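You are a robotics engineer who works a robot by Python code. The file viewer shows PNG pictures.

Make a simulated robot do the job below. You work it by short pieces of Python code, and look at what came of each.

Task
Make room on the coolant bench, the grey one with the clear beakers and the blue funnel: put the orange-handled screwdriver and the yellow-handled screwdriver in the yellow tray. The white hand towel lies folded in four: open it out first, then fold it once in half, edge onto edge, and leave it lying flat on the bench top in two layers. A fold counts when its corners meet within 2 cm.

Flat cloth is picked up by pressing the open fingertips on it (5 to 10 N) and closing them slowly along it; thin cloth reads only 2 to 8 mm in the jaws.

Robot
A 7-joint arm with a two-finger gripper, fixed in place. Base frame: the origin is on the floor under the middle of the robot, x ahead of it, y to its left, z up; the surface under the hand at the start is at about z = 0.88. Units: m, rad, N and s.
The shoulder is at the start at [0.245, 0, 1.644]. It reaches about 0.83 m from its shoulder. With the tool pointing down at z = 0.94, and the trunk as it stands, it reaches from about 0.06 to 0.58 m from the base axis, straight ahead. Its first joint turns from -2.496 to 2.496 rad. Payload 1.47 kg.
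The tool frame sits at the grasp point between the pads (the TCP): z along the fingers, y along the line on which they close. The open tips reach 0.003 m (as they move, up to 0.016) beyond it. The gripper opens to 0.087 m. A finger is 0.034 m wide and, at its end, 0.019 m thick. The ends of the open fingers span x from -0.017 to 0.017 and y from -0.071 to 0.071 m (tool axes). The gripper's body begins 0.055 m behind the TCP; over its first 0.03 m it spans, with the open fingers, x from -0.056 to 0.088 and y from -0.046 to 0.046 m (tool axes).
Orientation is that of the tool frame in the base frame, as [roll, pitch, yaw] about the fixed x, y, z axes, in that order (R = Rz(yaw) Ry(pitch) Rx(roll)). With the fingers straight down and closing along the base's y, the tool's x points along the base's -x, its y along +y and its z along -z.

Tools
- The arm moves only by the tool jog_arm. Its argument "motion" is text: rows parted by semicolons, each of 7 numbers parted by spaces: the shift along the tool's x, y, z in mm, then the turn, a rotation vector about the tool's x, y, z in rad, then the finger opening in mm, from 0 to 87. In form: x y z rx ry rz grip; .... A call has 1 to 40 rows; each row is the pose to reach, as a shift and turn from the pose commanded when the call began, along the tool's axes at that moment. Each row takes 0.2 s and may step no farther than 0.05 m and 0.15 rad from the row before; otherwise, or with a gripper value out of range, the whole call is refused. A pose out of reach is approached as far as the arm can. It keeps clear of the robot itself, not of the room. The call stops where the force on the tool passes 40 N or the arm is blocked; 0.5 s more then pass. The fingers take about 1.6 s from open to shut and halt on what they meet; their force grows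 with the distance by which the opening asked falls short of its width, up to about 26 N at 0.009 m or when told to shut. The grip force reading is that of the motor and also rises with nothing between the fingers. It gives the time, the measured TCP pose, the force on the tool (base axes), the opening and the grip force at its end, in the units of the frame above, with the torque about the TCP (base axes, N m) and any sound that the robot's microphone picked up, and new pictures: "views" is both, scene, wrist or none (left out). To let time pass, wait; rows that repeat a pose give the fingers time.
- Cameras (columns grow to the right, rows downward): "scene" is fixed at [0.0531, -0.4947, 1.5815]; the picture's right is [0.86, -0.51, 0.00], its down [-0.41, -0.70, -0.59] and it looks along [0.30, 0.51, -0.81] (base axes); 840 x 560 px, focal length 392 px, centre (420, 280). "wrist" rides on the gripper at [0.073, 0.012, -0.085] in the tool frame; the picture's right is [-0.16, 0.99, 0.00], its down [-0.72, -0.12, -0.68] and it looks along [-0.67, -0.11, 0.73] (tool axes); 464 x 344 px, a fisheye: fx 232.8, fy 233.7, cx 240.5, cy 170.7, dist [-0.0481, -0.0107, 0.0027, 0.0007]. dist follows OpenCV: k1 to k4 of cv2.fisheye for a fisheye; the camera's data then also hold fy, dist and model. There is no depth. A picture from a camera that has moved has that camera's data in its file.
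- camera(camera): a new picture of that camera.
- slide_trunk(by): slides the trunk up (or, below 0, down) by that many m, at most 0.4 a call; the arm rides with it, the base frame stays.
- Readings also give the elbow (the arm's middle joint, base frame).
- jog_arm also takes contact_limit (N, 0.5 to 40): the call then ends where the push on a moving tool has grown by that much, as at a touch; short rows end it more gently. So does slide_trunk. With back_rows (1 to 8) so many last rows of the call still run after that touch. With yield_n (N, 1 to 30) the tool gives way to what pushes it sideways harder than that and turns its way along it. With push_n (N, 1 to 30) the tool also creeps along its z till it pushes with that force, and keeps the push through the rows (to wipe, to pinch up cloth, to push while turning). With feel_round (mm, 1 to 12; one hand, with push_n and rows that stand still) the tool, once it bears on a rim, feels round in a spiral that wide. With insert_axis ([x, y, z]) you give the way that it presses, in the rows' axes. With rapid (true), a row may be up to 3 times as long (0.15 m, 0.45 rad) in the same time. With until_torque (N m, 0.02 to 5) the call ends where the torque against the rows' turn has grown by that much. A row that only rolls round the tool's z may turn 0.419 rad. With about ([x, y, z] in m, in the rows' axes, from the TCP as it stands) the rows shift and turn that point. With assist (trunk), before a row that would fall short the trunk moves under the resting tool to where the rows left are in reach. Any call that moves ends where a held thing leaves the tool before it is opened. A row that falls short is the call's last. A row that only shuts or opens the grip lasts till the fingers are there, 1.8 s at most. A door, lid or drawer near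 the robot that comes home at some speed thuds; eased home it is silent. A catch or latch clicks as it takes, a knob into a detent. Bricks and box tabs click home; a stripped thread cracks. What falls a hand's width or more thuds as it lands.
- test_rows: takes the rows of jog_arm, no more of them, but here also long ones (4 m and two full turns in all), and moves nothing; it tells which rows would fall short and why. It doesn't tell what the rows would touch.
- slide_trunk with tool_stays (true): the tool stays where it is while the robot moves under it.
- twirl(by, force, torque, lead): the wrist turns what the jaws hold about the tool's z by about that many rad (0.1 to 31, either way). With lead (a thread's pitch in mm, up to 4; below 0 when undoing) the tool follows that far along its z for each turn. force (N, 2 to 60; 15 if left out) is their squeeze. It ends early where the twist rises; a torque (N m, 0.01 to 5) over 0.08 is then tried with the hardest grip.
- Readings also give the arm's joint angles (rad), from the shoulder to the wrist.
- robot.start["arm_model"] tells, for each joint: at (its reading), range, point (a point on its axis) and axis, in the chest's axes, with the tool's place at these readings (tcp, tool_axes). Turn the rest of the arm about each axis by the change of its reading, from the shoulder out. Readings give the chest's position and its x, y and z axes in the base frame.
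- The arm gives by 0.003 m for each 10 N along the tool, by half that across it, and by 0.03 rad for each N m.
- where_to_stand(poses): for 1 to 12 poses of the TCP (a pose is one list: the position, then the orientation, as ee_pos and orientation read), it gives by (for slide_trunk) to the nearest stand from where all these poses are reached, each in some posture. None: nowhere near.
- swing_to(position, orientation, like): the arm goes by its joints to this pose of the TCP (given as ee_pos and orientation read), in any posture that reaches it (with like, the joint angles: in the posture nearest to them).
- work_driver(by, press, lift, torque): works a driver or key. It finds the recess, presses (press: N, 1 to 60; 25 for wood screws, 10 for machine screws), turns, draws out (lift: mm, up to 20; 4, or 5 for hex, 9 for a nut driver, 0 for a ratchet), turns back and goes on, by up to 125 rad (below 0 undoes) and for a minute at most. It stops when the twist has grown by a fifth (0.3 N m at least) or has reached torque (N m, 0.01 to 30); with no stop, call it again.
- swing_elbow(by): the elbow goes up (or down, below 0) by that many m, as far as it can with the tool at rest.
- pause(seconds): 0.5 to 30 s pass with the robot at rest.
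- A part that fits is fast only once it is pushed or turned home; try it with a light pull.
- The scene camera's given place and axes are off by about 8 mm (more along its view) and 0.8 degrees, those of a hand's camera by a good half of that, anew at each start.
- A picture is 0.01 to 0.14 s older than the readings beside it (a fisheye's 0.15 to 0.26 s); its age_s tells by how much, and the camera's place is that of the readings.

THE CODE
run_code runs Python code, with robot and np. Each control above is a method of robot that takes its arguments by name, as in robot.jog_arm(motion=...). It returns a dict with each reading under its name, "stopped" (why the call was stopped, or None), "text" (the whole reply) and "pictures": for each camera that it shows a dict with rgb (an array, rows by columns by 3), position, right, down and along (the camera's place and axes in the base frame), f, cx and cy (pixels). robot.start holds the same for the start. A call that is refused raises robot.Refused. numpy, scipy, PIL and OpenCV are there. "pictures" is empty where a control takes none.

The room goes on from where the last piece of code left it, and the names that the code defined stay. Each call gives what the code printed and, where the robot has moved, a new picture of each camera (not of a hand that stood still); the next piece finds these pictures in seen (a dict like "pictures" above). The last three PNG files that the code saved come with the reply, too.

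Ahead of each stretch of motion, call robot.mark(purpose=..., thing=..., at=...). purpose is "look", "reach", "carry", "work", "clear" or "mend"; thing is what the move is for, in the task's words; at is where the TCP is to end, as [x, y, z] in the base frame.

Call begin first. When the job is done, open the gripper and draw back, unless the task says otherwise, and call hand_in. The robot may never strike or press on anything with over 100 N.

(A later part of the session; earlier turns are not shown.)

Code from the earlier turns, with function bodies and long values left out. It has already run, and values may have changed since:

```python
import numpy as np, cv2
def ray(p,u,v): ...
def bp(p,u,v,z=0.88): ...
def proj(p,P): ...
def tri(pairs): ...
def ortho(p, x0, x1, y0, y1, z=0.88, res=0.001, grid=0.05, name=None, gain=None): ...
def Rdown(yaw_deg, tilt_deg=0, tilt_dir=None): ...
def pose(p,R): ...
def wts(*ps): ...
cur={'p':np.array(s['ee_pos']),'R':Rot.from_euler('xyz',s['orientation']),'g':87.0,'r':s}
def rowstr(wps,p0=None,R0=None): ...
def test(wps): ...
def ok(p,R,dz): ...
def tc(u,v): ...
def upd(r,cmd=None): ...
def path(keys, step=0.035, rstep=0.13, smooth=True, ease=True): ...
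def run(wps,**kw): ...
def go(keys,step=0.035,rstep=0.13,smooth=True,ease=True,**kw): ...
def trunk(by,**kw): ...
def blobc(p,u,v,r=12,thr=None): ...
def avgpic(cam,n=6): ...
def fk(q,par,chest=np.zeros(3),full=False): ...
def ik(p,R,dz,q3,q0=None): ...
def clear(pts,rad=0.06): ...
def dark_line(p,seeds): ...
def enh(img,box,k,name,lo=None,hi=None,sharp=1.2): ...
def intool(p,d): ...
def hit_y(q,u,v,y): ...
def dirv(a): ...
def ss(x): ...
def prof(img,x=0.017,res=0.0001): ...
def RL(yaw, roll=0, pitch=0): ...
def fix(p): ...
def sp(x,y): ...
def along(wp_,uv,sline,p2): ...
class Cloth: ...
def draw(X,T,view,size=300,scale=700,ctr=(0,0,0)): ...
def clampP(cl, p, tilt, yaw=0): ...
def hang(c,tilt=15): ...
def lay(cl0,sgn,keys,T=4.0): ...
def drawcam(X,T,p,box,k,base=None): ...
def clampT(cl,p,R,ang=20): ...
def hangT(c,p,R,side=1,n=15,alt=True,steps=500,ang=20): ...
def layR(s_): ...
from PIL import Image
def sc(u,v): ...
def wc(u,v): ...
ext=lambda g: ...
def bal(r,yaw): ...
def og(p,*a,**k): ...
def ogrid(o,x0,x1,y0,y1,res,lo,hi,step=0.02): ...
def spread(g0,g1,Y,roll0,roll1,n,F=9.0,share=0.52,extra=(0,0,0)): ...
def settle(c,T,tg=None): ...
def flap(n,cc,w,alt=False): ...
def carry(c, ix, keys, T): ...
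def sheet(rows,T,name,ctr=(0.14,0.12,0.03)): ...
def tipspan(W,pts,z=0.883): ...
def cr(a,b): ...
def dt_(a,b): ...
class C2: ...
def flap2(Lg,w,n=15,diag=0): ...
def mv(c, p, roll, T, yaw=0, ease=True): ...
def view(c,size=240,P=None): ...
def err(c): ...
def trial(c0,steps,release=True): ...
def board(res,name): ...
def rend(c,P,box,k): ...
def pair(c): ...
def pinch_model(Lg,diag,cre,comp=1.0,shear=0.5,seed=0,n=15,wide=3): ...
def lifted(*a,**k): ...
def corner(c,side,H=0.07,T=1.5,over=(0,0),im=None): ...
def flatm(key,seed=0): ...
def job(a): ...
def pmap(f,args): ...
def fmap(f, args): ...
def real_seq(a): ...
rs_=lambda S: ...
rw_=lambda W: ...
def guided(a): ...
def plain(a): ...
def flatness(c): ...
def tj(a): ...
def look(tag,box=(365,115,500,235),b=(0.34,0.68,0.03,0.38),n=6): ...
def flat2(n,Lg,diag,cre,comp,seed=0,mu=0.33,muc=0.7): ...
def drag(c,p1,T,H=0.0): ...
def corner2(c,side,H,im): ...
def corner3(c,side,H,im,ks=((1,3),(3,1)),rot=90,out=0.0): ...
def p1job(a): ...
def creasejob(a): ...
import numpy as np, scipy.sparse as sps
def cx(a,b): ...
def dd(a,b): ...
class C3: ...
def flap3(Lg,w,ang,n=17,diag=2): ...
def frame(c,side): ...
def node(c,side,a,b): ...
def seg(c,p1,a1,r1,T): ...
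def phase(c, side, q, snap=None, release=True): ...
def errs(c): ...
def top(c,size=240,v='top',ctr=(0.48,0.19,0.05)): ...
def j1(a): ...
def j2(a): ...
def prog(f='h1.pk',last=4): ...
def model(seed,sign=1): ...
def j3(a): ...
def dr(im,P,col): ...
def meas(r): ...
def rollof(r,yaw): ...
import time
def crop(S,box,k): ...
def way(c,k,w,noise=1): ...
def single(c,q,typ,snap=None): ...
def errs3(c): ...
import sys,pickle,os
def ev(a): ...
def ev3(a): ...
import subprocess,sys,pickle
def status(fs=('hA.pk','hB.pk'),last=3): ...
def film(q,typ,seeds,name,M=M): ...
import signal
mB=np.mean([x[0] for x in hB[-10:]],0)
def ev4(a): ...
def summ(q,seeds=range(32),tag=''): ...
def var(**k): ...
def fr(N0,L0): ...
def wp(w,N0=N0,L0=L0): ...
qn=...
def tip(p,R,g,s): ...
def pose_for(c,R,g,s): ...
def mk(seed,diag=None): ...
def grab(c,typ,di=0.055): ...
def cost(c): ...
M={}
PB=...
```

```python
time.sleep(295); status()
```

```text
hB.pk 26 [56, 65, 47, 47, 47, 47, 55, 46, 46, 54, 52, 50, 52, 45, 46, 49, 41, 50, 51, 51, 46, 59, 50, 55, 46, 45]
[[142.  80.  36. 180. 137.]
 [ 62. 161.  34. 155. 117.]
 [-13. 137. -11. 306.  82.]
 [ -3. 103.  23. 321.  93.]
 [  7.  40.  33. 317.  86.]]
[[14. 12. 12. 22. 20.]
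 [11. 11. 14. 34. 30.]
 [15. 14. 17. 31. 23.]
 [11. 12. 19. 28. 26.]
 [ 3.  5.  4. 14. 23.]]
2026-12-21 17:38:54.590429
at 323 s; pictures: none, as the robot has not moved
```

```python
os.killpg(PB.pid,signal.SIGKILL)
hB=pickle.load(open('hB.pk','rb'))
m5=np.mean([x[0] for x in hB[-10:]],0); W5=m5.reshape(-1,5).copy(); W5[:,2]=np.maximum(W5[:,2],0.024); W5[:,4]=np.minimum(W5[:,4],0.09); m5=W5.ravel(); print((W5*1000).round(0))
R=summ(m5,range(48),'m5')
for s,(e,v,st,di,n) in enumerate(R): print(s,n,[2,1,0,1][(s//2)%4],e.round(0),round(v),'T@W2',st[1].round(0),'T@W3',st[2].round(0),'T@W4',st[3].round(0))
summ(mB,range(48),'mB')
film(m5,1,[2,3,6,7,11],'a.png',M)
```

```text
[[137.  77.  36. 199.  90.]
 [ 68. 148.  35. 167.  90.]
 [  4. 140.  24. 306.  70.]
 [ -4.  87.  30. 320.  67.]
 [  8.  42.  29. 313.  88.]]
m5 cost 35 flip 46 / 48 in20 30 Tmean [12.  0.] sd [13.  4.] lipopen 3 mid 7.0
0 17 2 [-1. 61. -4.  4. -5. 10.] 25 T@W2 [232.  34.   0.] T@W3 [135. -31.   0.] T@W4 [ 59. -27.   0.]
1 21 2 [-0. 76. 21.  1. -6. 12.] 44 T@W2 [233.  26.   7.] T@W3 [138. -27.   0.] T@W4 [ 52. -25.   0.]
2 17 1 [ 2. 72.  9.  5. -3. -5.] 28 T@W2 [226.  43.   0.] T@W3 [126. -31.  -0.] T@W4 [ 52. -23.  -0.]
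3 21 1 [-5. 72. 21. -2. -5. -3.] 41 T@W2 [230.  13.  10.] T@W3 [127. -39.   0.] T@W4 [ 61. -29.   0.]
4 17 0 [ 1. 18.  0. -0. -5.  1.] 8 T@W2 [233.  26.   0.] T@W3 [131. -35.  -0.] T@W4 [ 47. -23.  -0.]
5 21 0 [  6.  75.  -1.  -4. -23.   6.] 29 T@W2 [230.  27.   4.] T@W3 [118. -35.   0.] T@W4 [ 38. -24.   0.]
6 17 1 [-2. 31.  2.  5. -2. -4.] 18 T@W2 [211.   5.   0.] T@W3 [142. -33.   0.] T@W4 [ 56. -25.   0.]
7 21 1 [ -4.  78.  14.  -2. -14.   7.] 36 T@W2 [231.  28.  13.] T@W3 [133. -28.   0.] T@W4 [ 56. -26.   0.]
8 17 2 [-0. 63.  3. -1. -2.  1.] 17 T@W2 [232.  42.   0.] T@W3 [143. -29.   0.] T@W4 [ 63. -28.   0.]
9 21 2 [ -6.  85.   2.  -2. -16.   1.] 25 T@W2 [224.  38.  -0.] T@W3 [149. -20.   0.] T@W4 [ 80. -25.   0.]
10 17 1 [-17.  37.  54.  24. -10.  -3.] 61 T@W2 [230.  38.   0.] T@W3 [157.  -6.  -0.] T@W4 [101.   7.   2.]
11 21 1 [-8. 73. 15. -3. -8. -0.] 33 T@W2 [235.  28.   2.] T@W3 [125. -36.   0.] T@W4 [ 49. -25.   0.]
12 17 0 [-5. 56. 15.  3. -4. -5.] 33 T@W2 [231.  35.   1.] T@W3 [131. -32.   0.] T@W4 [ 63. -24.   0.]
13 21 0 [-12.  90.  14. -13. -18.   7.] 46 T@W2 [236.  24.   0.] T@W3 [122. -39.   0.] T@W4 [ 56. -32.   0.]
14 17 1 [ 4. 31.  2.  3.  2. -1.] 13 T@W2 [231.  36.   0.] T@W3 [134. -30.   0.] T@W4 [ 57. -23.   0.]
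15 21 1 [ -9.  82.  20.   1. -14.   2.] 44 T@W2 [223.   9.   9.] T@W3 [134. -36.   0.] T@W4 [ 53. -27.   0.]
16 17 2 [-2. 64. 29. -1. -1. -3.] 47 T@W2 [229.  38.   0.] T@W3 [140. -19.   0.] T@W4 [ 82. -16.   0.]
17 21 2 [ 1. 79. 24.  1. -2.  1.] 44 T@W2 [235.  22.   6.] T@W3 [153. -24.   0.] T@W4 [ 71. -24.   0.]
18 17 1 [ 6. 83. 12.  1. -1. -2.] 30 T@W2 [231.  33.   1.] T@W3 [136. -25.   0.] T@W4 [ 75. -20.   0.]
19 21 1 [-10.  11.   4.   1.  -7.   0.] 12 T@W2 [216.  10.   0.] T@W3 [140. -22.   0.] T@W4 [ 61. -29.   0.]
20 17 0 [-9. 41. -6.  2. -5. -0.] 20 T@W2 [234.  25.   0.] T@W3 [135. -33.   0.] T@W4 [ 52. -27.   0.]
21 21 0 [-1. 78. 25. -3. -6. -1.] 44 T@W2 [232.  17.   9.] T@W3 [146. -25.  -0.] T@W4 [ 77. -26.  -0.]
22 17 1 [ 4. 71. -2.  9. -1. -6.] 26 T@W2 [228.  44.  -0.] T@W3 [160.  -2.   0.] T@W4 [105.  -7.   0.]
23 21 1 [ -3.  65. -15.   6.  -6.  -3.] 35 T@W2 [236.  19.   4.] T@W3 [134. -32.   0.] T@W4 [ 40. -30.   0.]
24 17 2 [ 6. 73. -5.  3. -8. -1.] 25 T@W2 [230.  35.   4.] T@W3 [123. -35.  -0.] T@W4 [ 60. -27.  -0.]
25 21 2 [-22.  14.  11.  -3. -13.   3.] 27 T@W2 [236.  16.   6.] T@W3 [138. -33.   0.] T@W4 [ 54. -31.   0.]
26 17 1 [-13.  38.  94.  34.  -7.   0.] 78 T@W2 [232.  38.   0.] T@W3 [173.  32.   0.] T@W4 [114.  26.  16.]
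27 21 1 [-4. 85. 26.  1. -6.  2.] 52 T@W2 [234.  36.   6.] T@W3 [135. -17.   0.] T@W4 [ 67. -20.   0.]
28 17 0 [-11.   8.  30.   4.  -9.  -1.] 40 T@W2 [234.  25.   4.] T@W3 [135. -18.   0.] T@W4 [ 69. -16.   0.]
29 21 0 [  1.  82.  30.  -5. -12.   6.] 53 T@W2 [237.  18.   3.] T@W3 [133. -32.   0.] T@W4 [ 71. -27.   0.]
30 17 1 [ 7. 87. 28. -3. -4. -1.] 48 T@W2 [212.   2.   6.] T@W3 [122. -35.   0.] T@W4 [ 57. -22.   0.]
31 21 1 [-2. 72. -1.  1. -3. -1.] 16 T@W2 [226.  20.  10.] T@W3 [131. -28.   0.] T@W4 [ 44. -26.   0.]
32 17 2 [-5. 80.  6. -3. -8.  5.] 29 T@W2 [229.  38.   4.] T@W3 [142. -27.   0.] T@W4 [ 62. -26.   0.]
33 21 2 [-10.  85.  18.  -8. -18.   9.] 44 T@W2 [236.  17.   6.] T@W3 [139. -31.   0.] T@W4 [ 62. -27.   0.]
34 17 1 [ 0. 79. 26.  1. -9. -4.] 47 T@W2 [226.  45.   0.] T@W3 [134. -29.   0.] T@W4 [ 54. -20.   0.]
35 21 1 [ 6. 73. 20. -4. -4.  2.] 38 T@W2 [234.  13.   8.] T@W3 [127. -35.  -0.] T@W4 [ 57. -28.  -0.]
36 17 0 [-1. 62. 32. -4.  0.  1.] 49 T@W2 [211.   2.   1.] T@W3 [143. -26.   0.] T@W4 [ 60. -19.   0.]
37 21 0 [ 71. 102.  12.  14.  30.  57.] 88 T@W2 [234.  19.   7.] T@W3 [143. -25.  -0.] T@W4 [ 82. -23.  -0.]
38 17 1 [-2. 40.  0.  2.  1. -1.] 11 T@W2 [231.  35.   8.] T@W3 [143. -17.   0.] T@W4 [ 78. -21.   0.]
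39 21 1 [  4.  77.   2.  -3. -12.   3.] 24 T@W2 [235.  20.   6.] T@W3 [140. -28.  -0.] T@W4 [ 45. -29.  -0.]
40 17 2 [-1. 55. -3.  4. -2. -2.] 19 T@W2 [232.  32.   0.] T@W3 [135. -34.   0.] T@W4 [ 47. -24.   0.]
41 21 2 [ 12.  72.  -2.  -1. -10.  -0.] 22 T@W2 [234.  24.   0.] T@W3 [118. -39.   0.] T@W4 [ 45. -25.   0.]
42 17 1 [-2. 67.  3. -2. -5.  3.] 22 T@W2 [230.  40.   0.] T@W3 [144.   7.  23.] T@W4 [ 72. -20.   0.]
43 21 1 [ -6.  77.  17.   3. -11.  -1.] 39 T@W2 [226.  12.  10.] T@W3 [121. -36.   0.] T@W4 [ 64. -31.   0.]
44 17 0 [-1. 47. 33. -6.  1.  1.] 46 T@W2 [233.  29.   0.] T@W3 [126. -35.   0.] T@W4 [ 56. -20.   0.]
45 21 0 [-23.  12.  27.   1. -10.   2.] 41 T@W2 [236.  22.   3.] T@W3 [135. -30.   0.] T@W4 [ 63. -20.   0.]
46 17 1 [-2. 69. 27.  6. -2. -6.] 50 T@W2 [232.  33.   8.] T@W3 [136. -27.   0.] T@W4 [ 63. -22.   0.]
47 21 1 [-12.  78.   2.  -3. -13.   2.] 25 T@W2 [236.  21.   3.] T@W3 [130. -33.   0.] T@W4 [ 48. -29.   0.]
mB cost 49 flip 38 / 48 in20 14 Tmean [ 5. 11.] sd [20.  6.] lipopen 0 mid 8.0
2 17 [ 2. 72.  9.  5. -3. -5.] 28
3 21 [-5. 72. 21. -2. -5. -3.] 41
6 17 [-2. 31.  2.  5. -2. -4.] 18
7 21 [ -4.  78.  14.  -2. -14.   7.] 36
11 21 [-8. 73. 15. -3. -8. -0.] 33
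at 323 s; pictures: a.png
```

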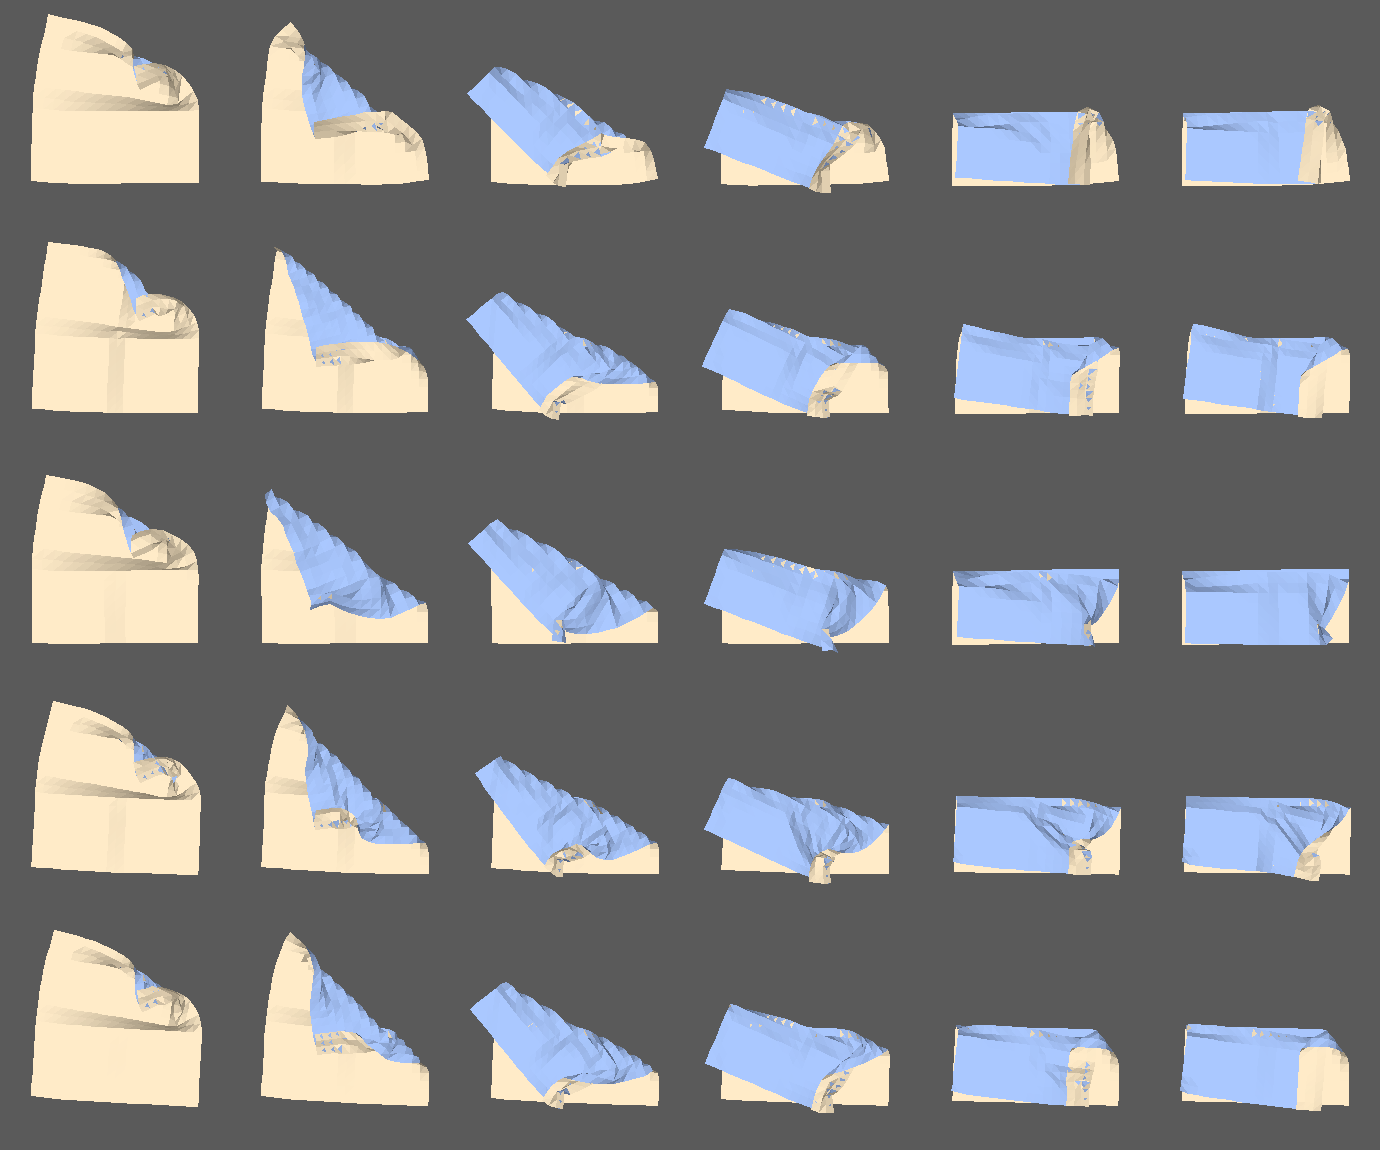

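```python
def Q(*rows): return np.array([[x/1000,y/1000,z/1000,np.radians(a)/10,np.radians(b)/10] for x,y,z,a,b in rows]).ravel()
QA=Q((137,77,42,100,45),(66,148,40,110,45),(-2,140,30,170,38),(-9,87,32,180,35),(8,42,29,180,28))
QB=Q((137,80,42,80,40),(64,150,40,125,40),(-4,145,30,170,35),(-10,90,32,180,30),(8,42,29,180,25))
QC=Q((137,77,38,110,50),(66,150,36,100,50),(-4,143,27,172,40),(-10,87,30,182,36),(8,42,29,180,28))
for t,q in (('A',QA),('B',QB),('C',QC)): summ(q,range(64),t)
```

```text
A cost 36 flip 63 / 64 in20 41 Tmean [7. 2.] sd [16.  6.] lipopen 6 mid 8.0
B cost 44 flip 57 / 64 in20 31 Tmean [10.  1.] sd [16.  5.] lipopen 4 mid 9.0
C cost 38 flip 59 / 64 in20 43 Tmean [5. 3.] sd [14.  6.] lipopen 7 mid 9.0
at 323 s; pictures: none, as the robot has not moved
```

```python
N0=np.array([0.409,0.078]); L0=np.array([0.431,0.312])
def Wp(x,y,z,a,b):
    ex,ey=fr(N0,L0); return np.r_[N0+ex*x/1000+ey*y/1000,0.882+z/1000,a,b]
def rows(ks,step=0.025,rs=0.13,g=0):
    # ks: list of [x,y,z,yaw,roll(toward lip)], first is the start
    ks=[np.array(k,float) for k in ks]; Rk=lambda k:RL(k[3],-k[4],0); Ls=[0]
    for a,b in zip(ks[:-1],ks[1:]): Ls.append(Ls[-1]+max(np.linalg.norm(b[:3]-a[:3])/step,np.radians(np.hypot(b[3]-a[3],b[4]-a[4]))/rs,1e-3))
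    n=int(np.ceil(Ls[-1])); t=np.linspace(0,Ls[-1],n+1)[1:]
    K=np.array(ks); P=np.stack([np.interp(t,Ls,K[:,i]) for i in range(5)],1)
    return [(p[:3],Rk(p),g) for p in P]
k0=np.r_[cur['p'],0,0]; k0b=np.r_[cur['p']+[-0.006,0.002,0.012],10,3]
KW=[Wp(137,77,42,97,45),Wp(66,148,40,106,45),Wp(-2,140,30,165,38),Wp(-9,87,32,175,35),Wp(8,42,29,175,28)]
for k in KW: print(k.round(3))
w=rows([k0,k0b]+KW); print(len(w)); print(test(w[:40]))
q0=np.array(cur['r']['joint angles'])
for k in KW:
    for q3 in (-0.45,-0.2,0.05):
        q,e,pts=ik(k[:3],RL(k[3],-k[4],0),-0.123,q3,q0)
        print(k[:3].round(3),q3,q.round(2),round(e,4),clear(pts),'wrist',pts[-2].round(2),'elb',pts[4].round(2))
        if q3==-0.2: qn=q
    q0=qn
```

```text
[ 0.553  0.142  0.924 97.    45.   ]
[  0.489   0.219   0.922 106.     45.   ]
[  0.42    0.218   0.912 165.     38.   ]
[4.08e-01 1.65e-01 9.14e-01 1.75e+02 3.50e+01]
[4.21e-01 1.19e-01 9.11e-01 1.75e+02 2.80e+01]
31
every row is in reach
[0.553 0.142 0.924] -0.45 [ 0.09 -0.13 -0.45  0.39 -0.57 -0.14 -2.02] 0.0 [0.118 0.194 0.074] wrist [0.42 0.13 1.05] elb [0.21 0.   1.3 ]
[0.553 0.142 0.924] -0.2 [-0.4  -0.08 -0.2   0.42 -0.66 -0.23 -1.2 ] 0.0 [0.08  0.194 0.074] wrist [0.42 0.13 1.05] elb [ 0.23 -0.01  1.3 ]
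[0.553 0.142 0.924] 0.05 [-0.78 -0.07  0.05  0.43 -0.48 -0.31 -0.69] 0.0 [0.058 0.194 0.074] wrist [0.42 0.13 1.05] elb [ 0.23 -0.01  1.3 ]
[0.489 0.219 0.922] -0.45 [-0.3  -0.12 -0.45  0.38 -1.06 -0.13 -1.38] 0.0 [0.098 0.137 0.072] wrist [0.36 0.18 1.05] elb [ 0.21 -0.01  1.3 ]
[0.489 0.219 0.922] -0.2 [-0.81 -0.07 -0.2   0.41 -0.9  -0.26 -0.83] 0.0 [0.074 0.137 0.072] wrist [0.36 0.18 1.05] elb [ 0.23 -0.01  1.3 ]
[0.489 0.219 0.922] 0.05 [-1.2  -0.07  0.05  0.43 -0.6  -0.36 -0.44] 0.0 [0.06  0.137 0.072] wrist [0.36 0.18 1.05] elb [ 0.24 -0.02  1.3 ]
[0.42  0.218 0.912] -0.45 [-0.27 -0.15 -0.45  0.49 -0.23 -0.43 -3.  ] 0.0266 [0.12  0.187 0.097] wrist [0.38 0.13 1.08] elb [ 0.21 -0.01  1.3 ]
[0.42  0.218 0.912] -0.2 [-0.26 -0.13 -0.2   0.48  0.27 -0.42 -2.87] 0.0 [0.071 0.212 0.077] wrist [0.39 0.11 1.06] elb [ 0.21 -0.01  1.3 ]
[0.42  0.218 0.912] 0.05 [-0.57 -0.12  0.05  0.47  0.57 -0.35 -2.41] 0.0 [0.047 0.212 0.077] wrist [0.39 0.11 1.06] elb [ 0.22 -0.02  1.3 ]
[0.408 0.165 0.914] -0.45 [-0.46 -0.16 -0.45  0.56 -0.32 -0.48 -3.  ] 0.0541 [0.125 0.211 0.119] wrist [0.37 0.11 1.1 ] elb [ 0.2  -0.02  1.3 ]
[0.408 0.165 0.914] -0.2 [-0.19 -0.15 -0.2   0.53  0.18 -0.52 -3.  ] 0.0198 [0.076 0.24  0.097] wrist [0.39 0.08 1.08] elb [ 0.2  -0.01  1.3 ]
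[0.408 0.165 0.914] 0.05 [-0.22 -0.14  0.05  0.5   0.67 -0.47 -2.83] 0.0 [0.049 0.259 0.084] wrist [0.4  0.06 1.06] elb [ 0.21 -0.01  1.3 ]
[0.421 0.119 0.911] -0.45 [-0.46 -0.16 -0.45  0.58 -0.46 -0.5  -3.  ] 0.0633 [0.126 0.227 0.125] wrist [0.38 0.09 1.11] elb [ 0.21 -0.02  1.3 ]
[0.421 0.119 0.911] -0.2 [-0.16 -0.14 -0.2   0.55  0.03 -0.56 -3.  ] 0.0288 [0.08  0.256 0.107] wrist [0.41 0.06 1.09] elb [ 0.21 -0.01  1.3 ]
[0.421 0.119 0.911] 0.05 [-0.06 -0.13  0.05  0.52  0.57 -0.53 -2.92] 0.0 [0.053 0.287 0.093] wrist [0.41 0.03 1.07] elb [ 0.21 -0.    1.3 ]
at 323 s; pictures: scene, wrist
```

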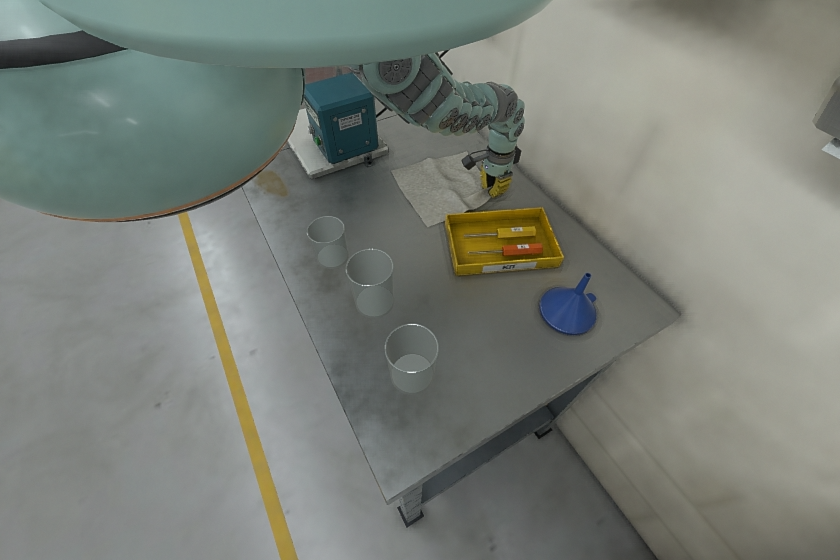

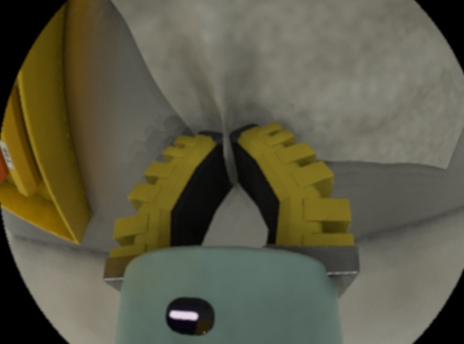

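```python
robot.mark(purpose="work",thing="white hand towel",at=list(KW[0][:3]))
r=run(rows([k0,k0b,KW[0]]))
def look2(tag,n=8,box=(365,115,515,240)):
    look(tag,box=box,n=n)
look2(77)
```

```text
{'stopped': None, 'time': 326.0, 'ee_pos': [0.55, 0.1416, 0.9219], 'orientation': [-2.365, -0.005, -1.441], 'wrist_force': [-1.0, -0.3, -0.5], 'opening': 0.0021, 'gripper_force': 6.7, 'elbow': [0.2649, 0.0444, 1.0984], 'joint angles': [-0.571, -0.07, -0.086, 0.426, -0.579, -0.267, -0.967], 'chest position': [-0.0002, 0.0002, 1.4359]}
['ft_torque: [0.05, -0.03, 0.02]', "joints allow a turn about the tool's z of: [2.269, -3.665]"]
at 326 s; pictures: scene, wrist, a.png, c.png, b.png
```

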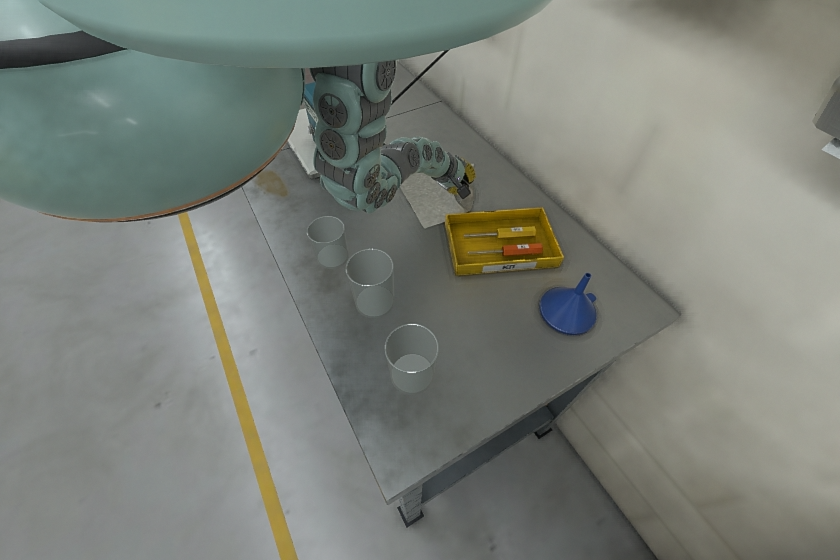

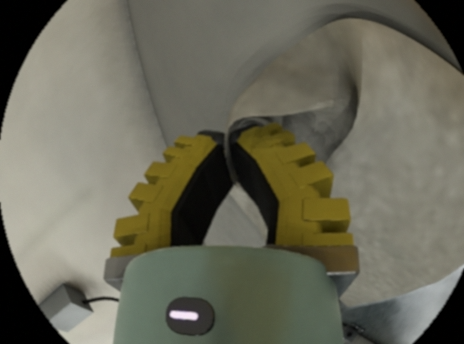

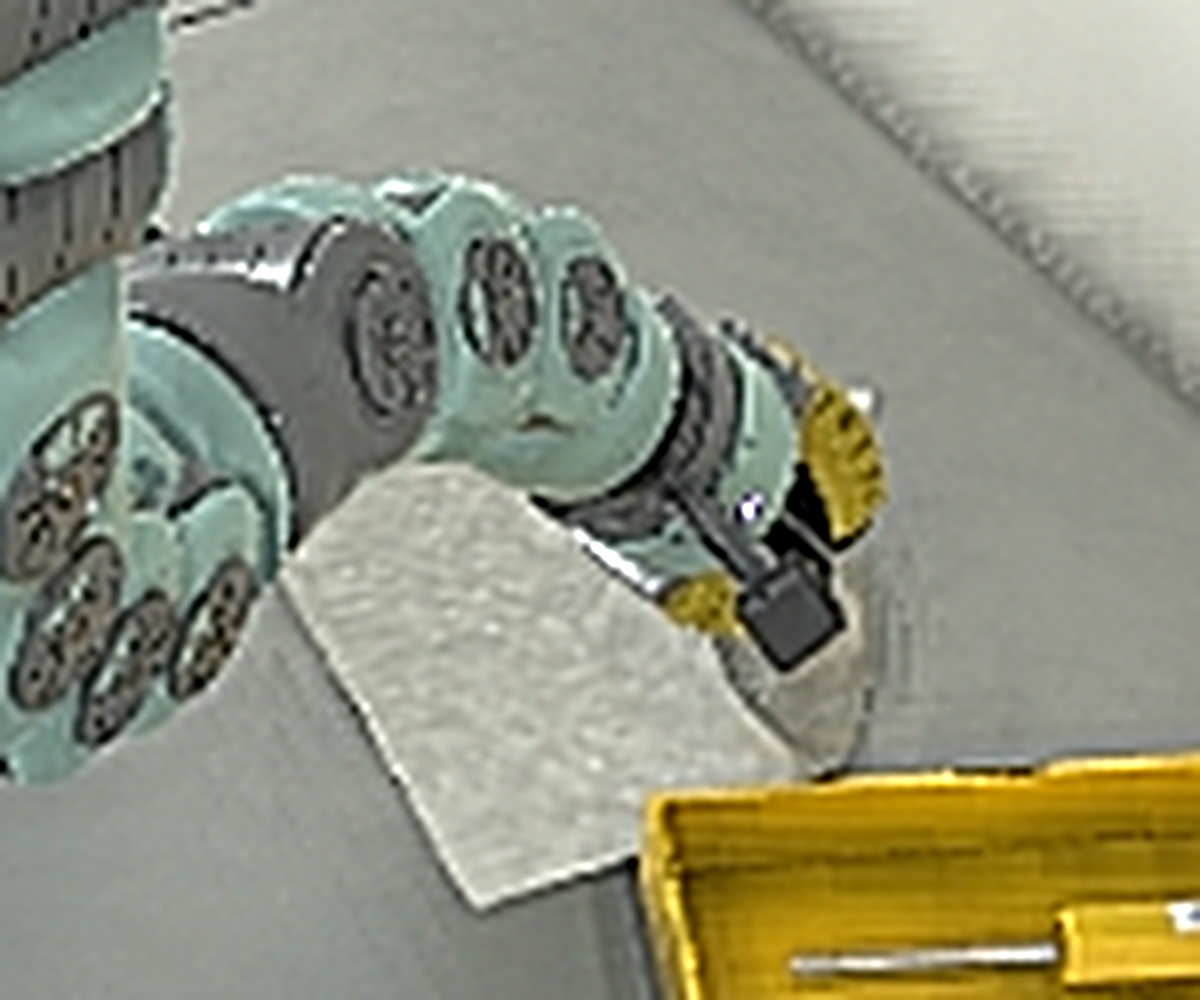

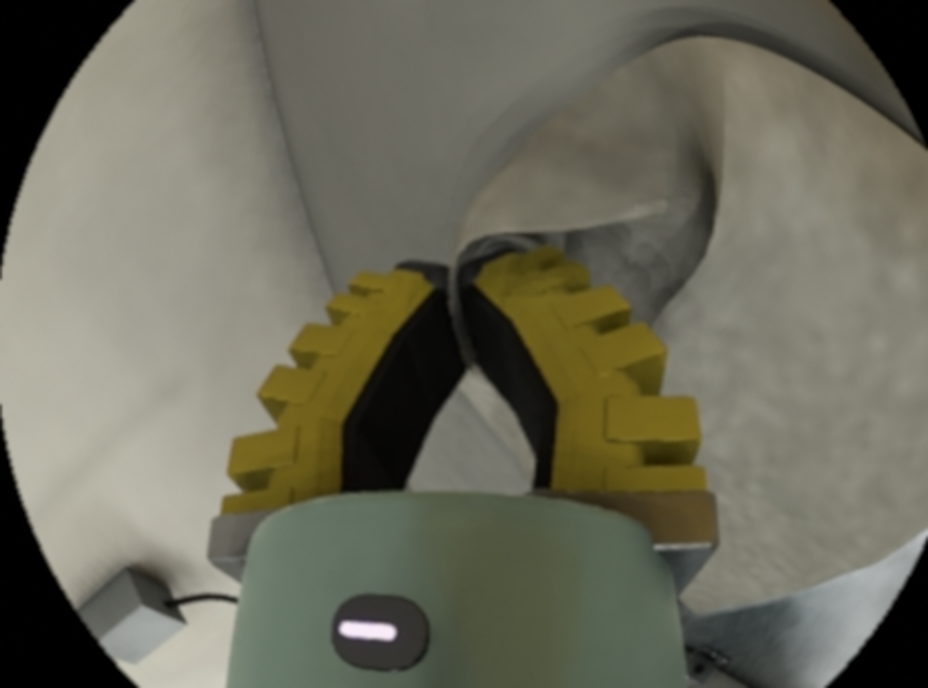

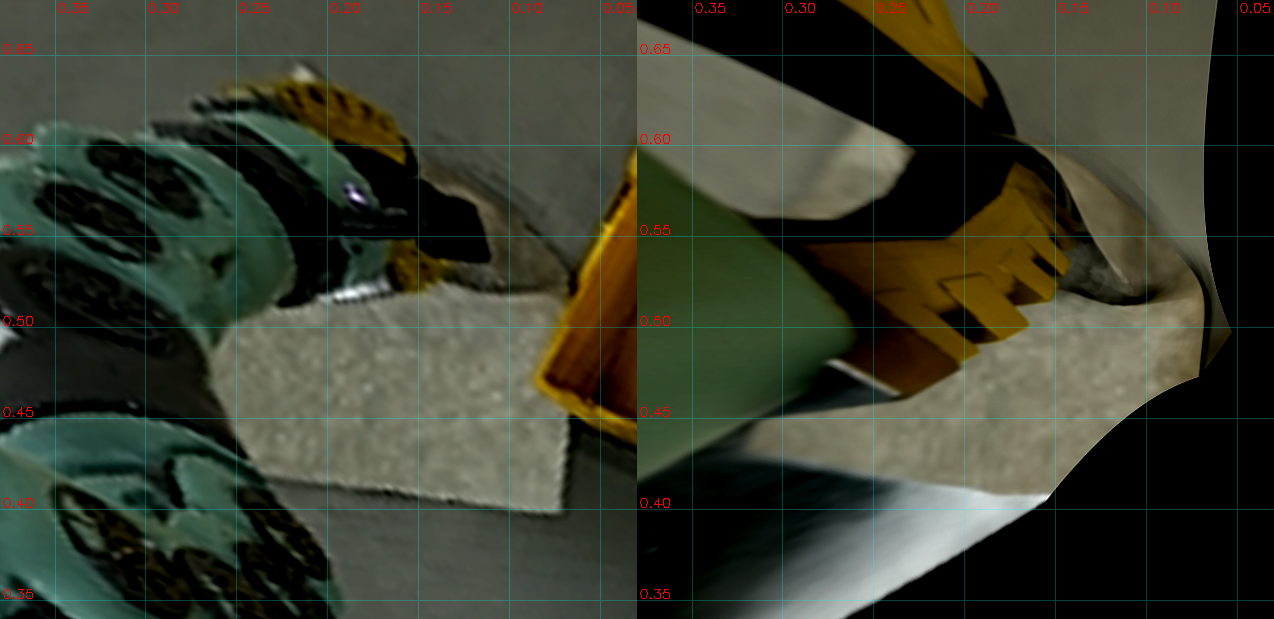

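```python
def toreal(c,X=None):
    X=c.x if X is None else X; ex,ey=fr(N0,L0); d=X[:,:2]-c.N0
    return np.c_[N0+np.outer(d[:,0],ex)+np.outer(d[:,1],ey),X[:,2]+0.883]
def tomodel(c,k):
    ex,ey=fr(N0,L0); d=np.array(k[:2])-N0
    return np.r_[c.N0+[d@ex,d@ey],k[2]-0.882],np.radians(k[3]+5.4*min(k[3]/60,1))+c.a0,np.radians(k[4])
def simreal(seed,ks,snap=None):
    c=M['mk'](seed); c.N0=c.x[0,:2].copy(); M['grab'](c,1)
    for k in ks: mv(c,k); snap and snap(c)
    return c
def mv(c,k):
    p,a,r_=tomodel(c,k); M['seg'](c,p,a,r_,0.12+np.linalg.norm(p-c.hp)/0.15+0.12*abs(a-c.ha))
hist=[np.r_[0.55,0.1416,0.9219,97,44.5]]
def cmp(W,S,seeds,ks,name='a.png'):
    Xs=fmap(lambda s:(lambda c:(toreal(c),c.T))(simreal(s,ks)),seeds)
    box=(370,125,510,235)
    top=[W['rgb']];bot=[cv2.resize(S['rgb'][box[1]:box[3],box[0]:box[2]],(464,364),interpolation=cv2.INTER_CUBIC)]
    for X,T in Xs:
        top.append(drawcam(X,T,fix(W),(0,0,464,344),1)); bot.append(cv2.resize(drawcam(X,T,S,box,4),(464,364)))
    Image.fromarray(np.vstack([np.hstack(top),np.hstack(bot)])).save(name)
cmp(W77,S77,[1,2,3],hist)
```

```text
at 326 s; pictures: a.png
```

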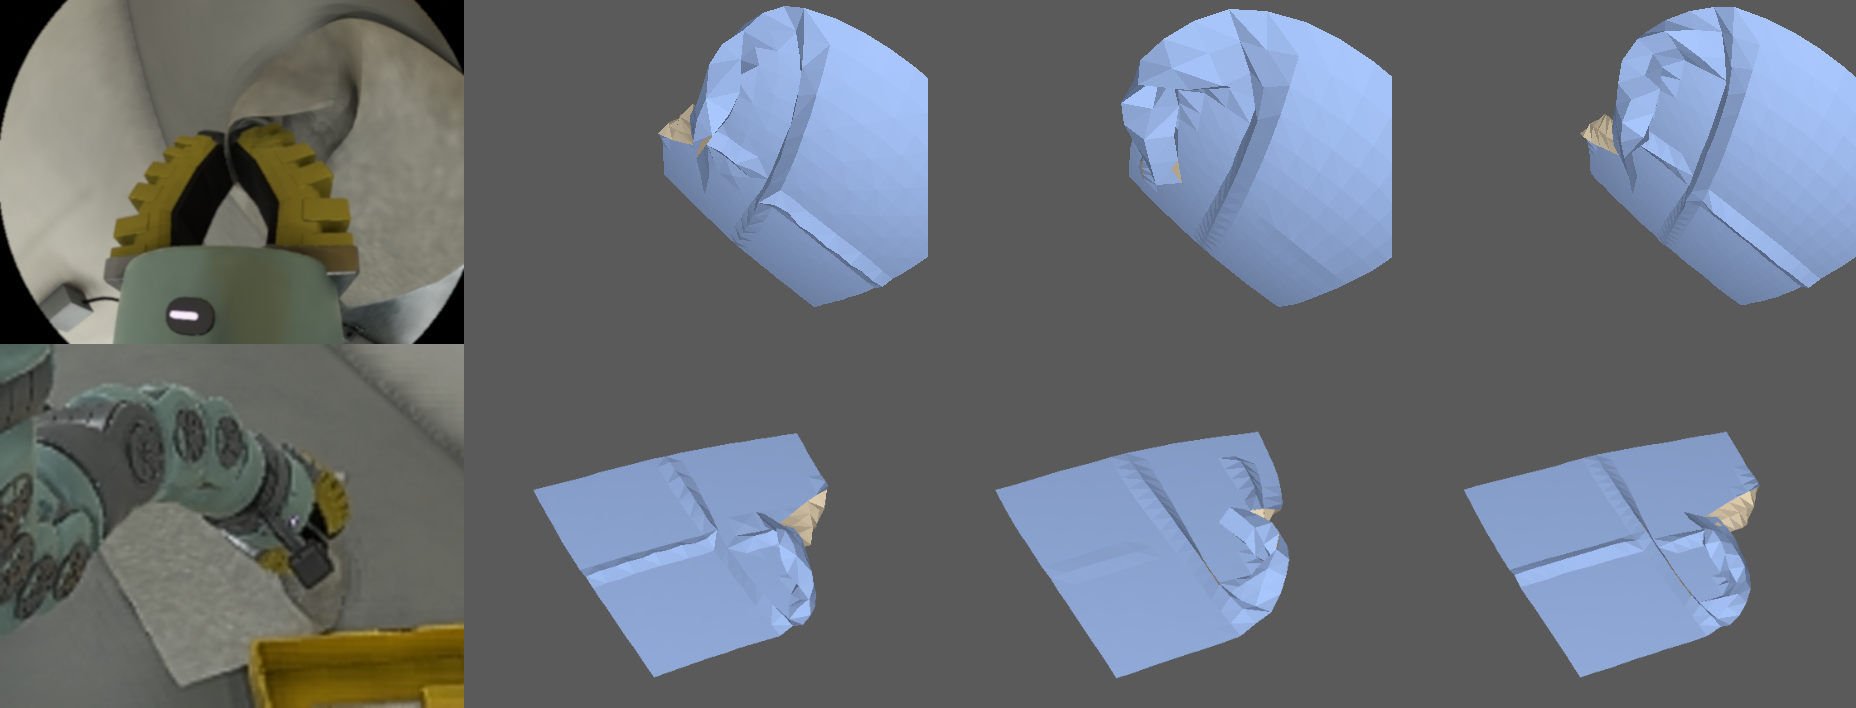

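```python
W=avgpic('wrist',16);S=avgpic('scene',16);W77,S77=W,S
a=W['rgb'][0:344,180:464].astype(float); a=np.clip((a-40)*255/(170-40),0,255).astype(np.uint8)
Image.fromarray(a).resize((284*4,344*4),Image.BICUBIC).save('a.png')
enh(S['rgb'],(440,140,495,215),14,'b.png')
for nm,P in (('T0',[0.664,0.279,0.883]),('L',[0.431,0.312,0.883]),('midleft',[0.55,0.305,0.883])): print(nm,proj(fix(W),P),proj(S,P))
```

```text
T0 [202.87528628 181.57526937] [466.3099655  149.23304758]
L [350.71448702 305.77005546] [389.95475556 169.09441298]
midleft [272.21010032 246.8828101 ] [428.05792664 156.84527549]
at 326 s; pictures: a.png, b.png
```

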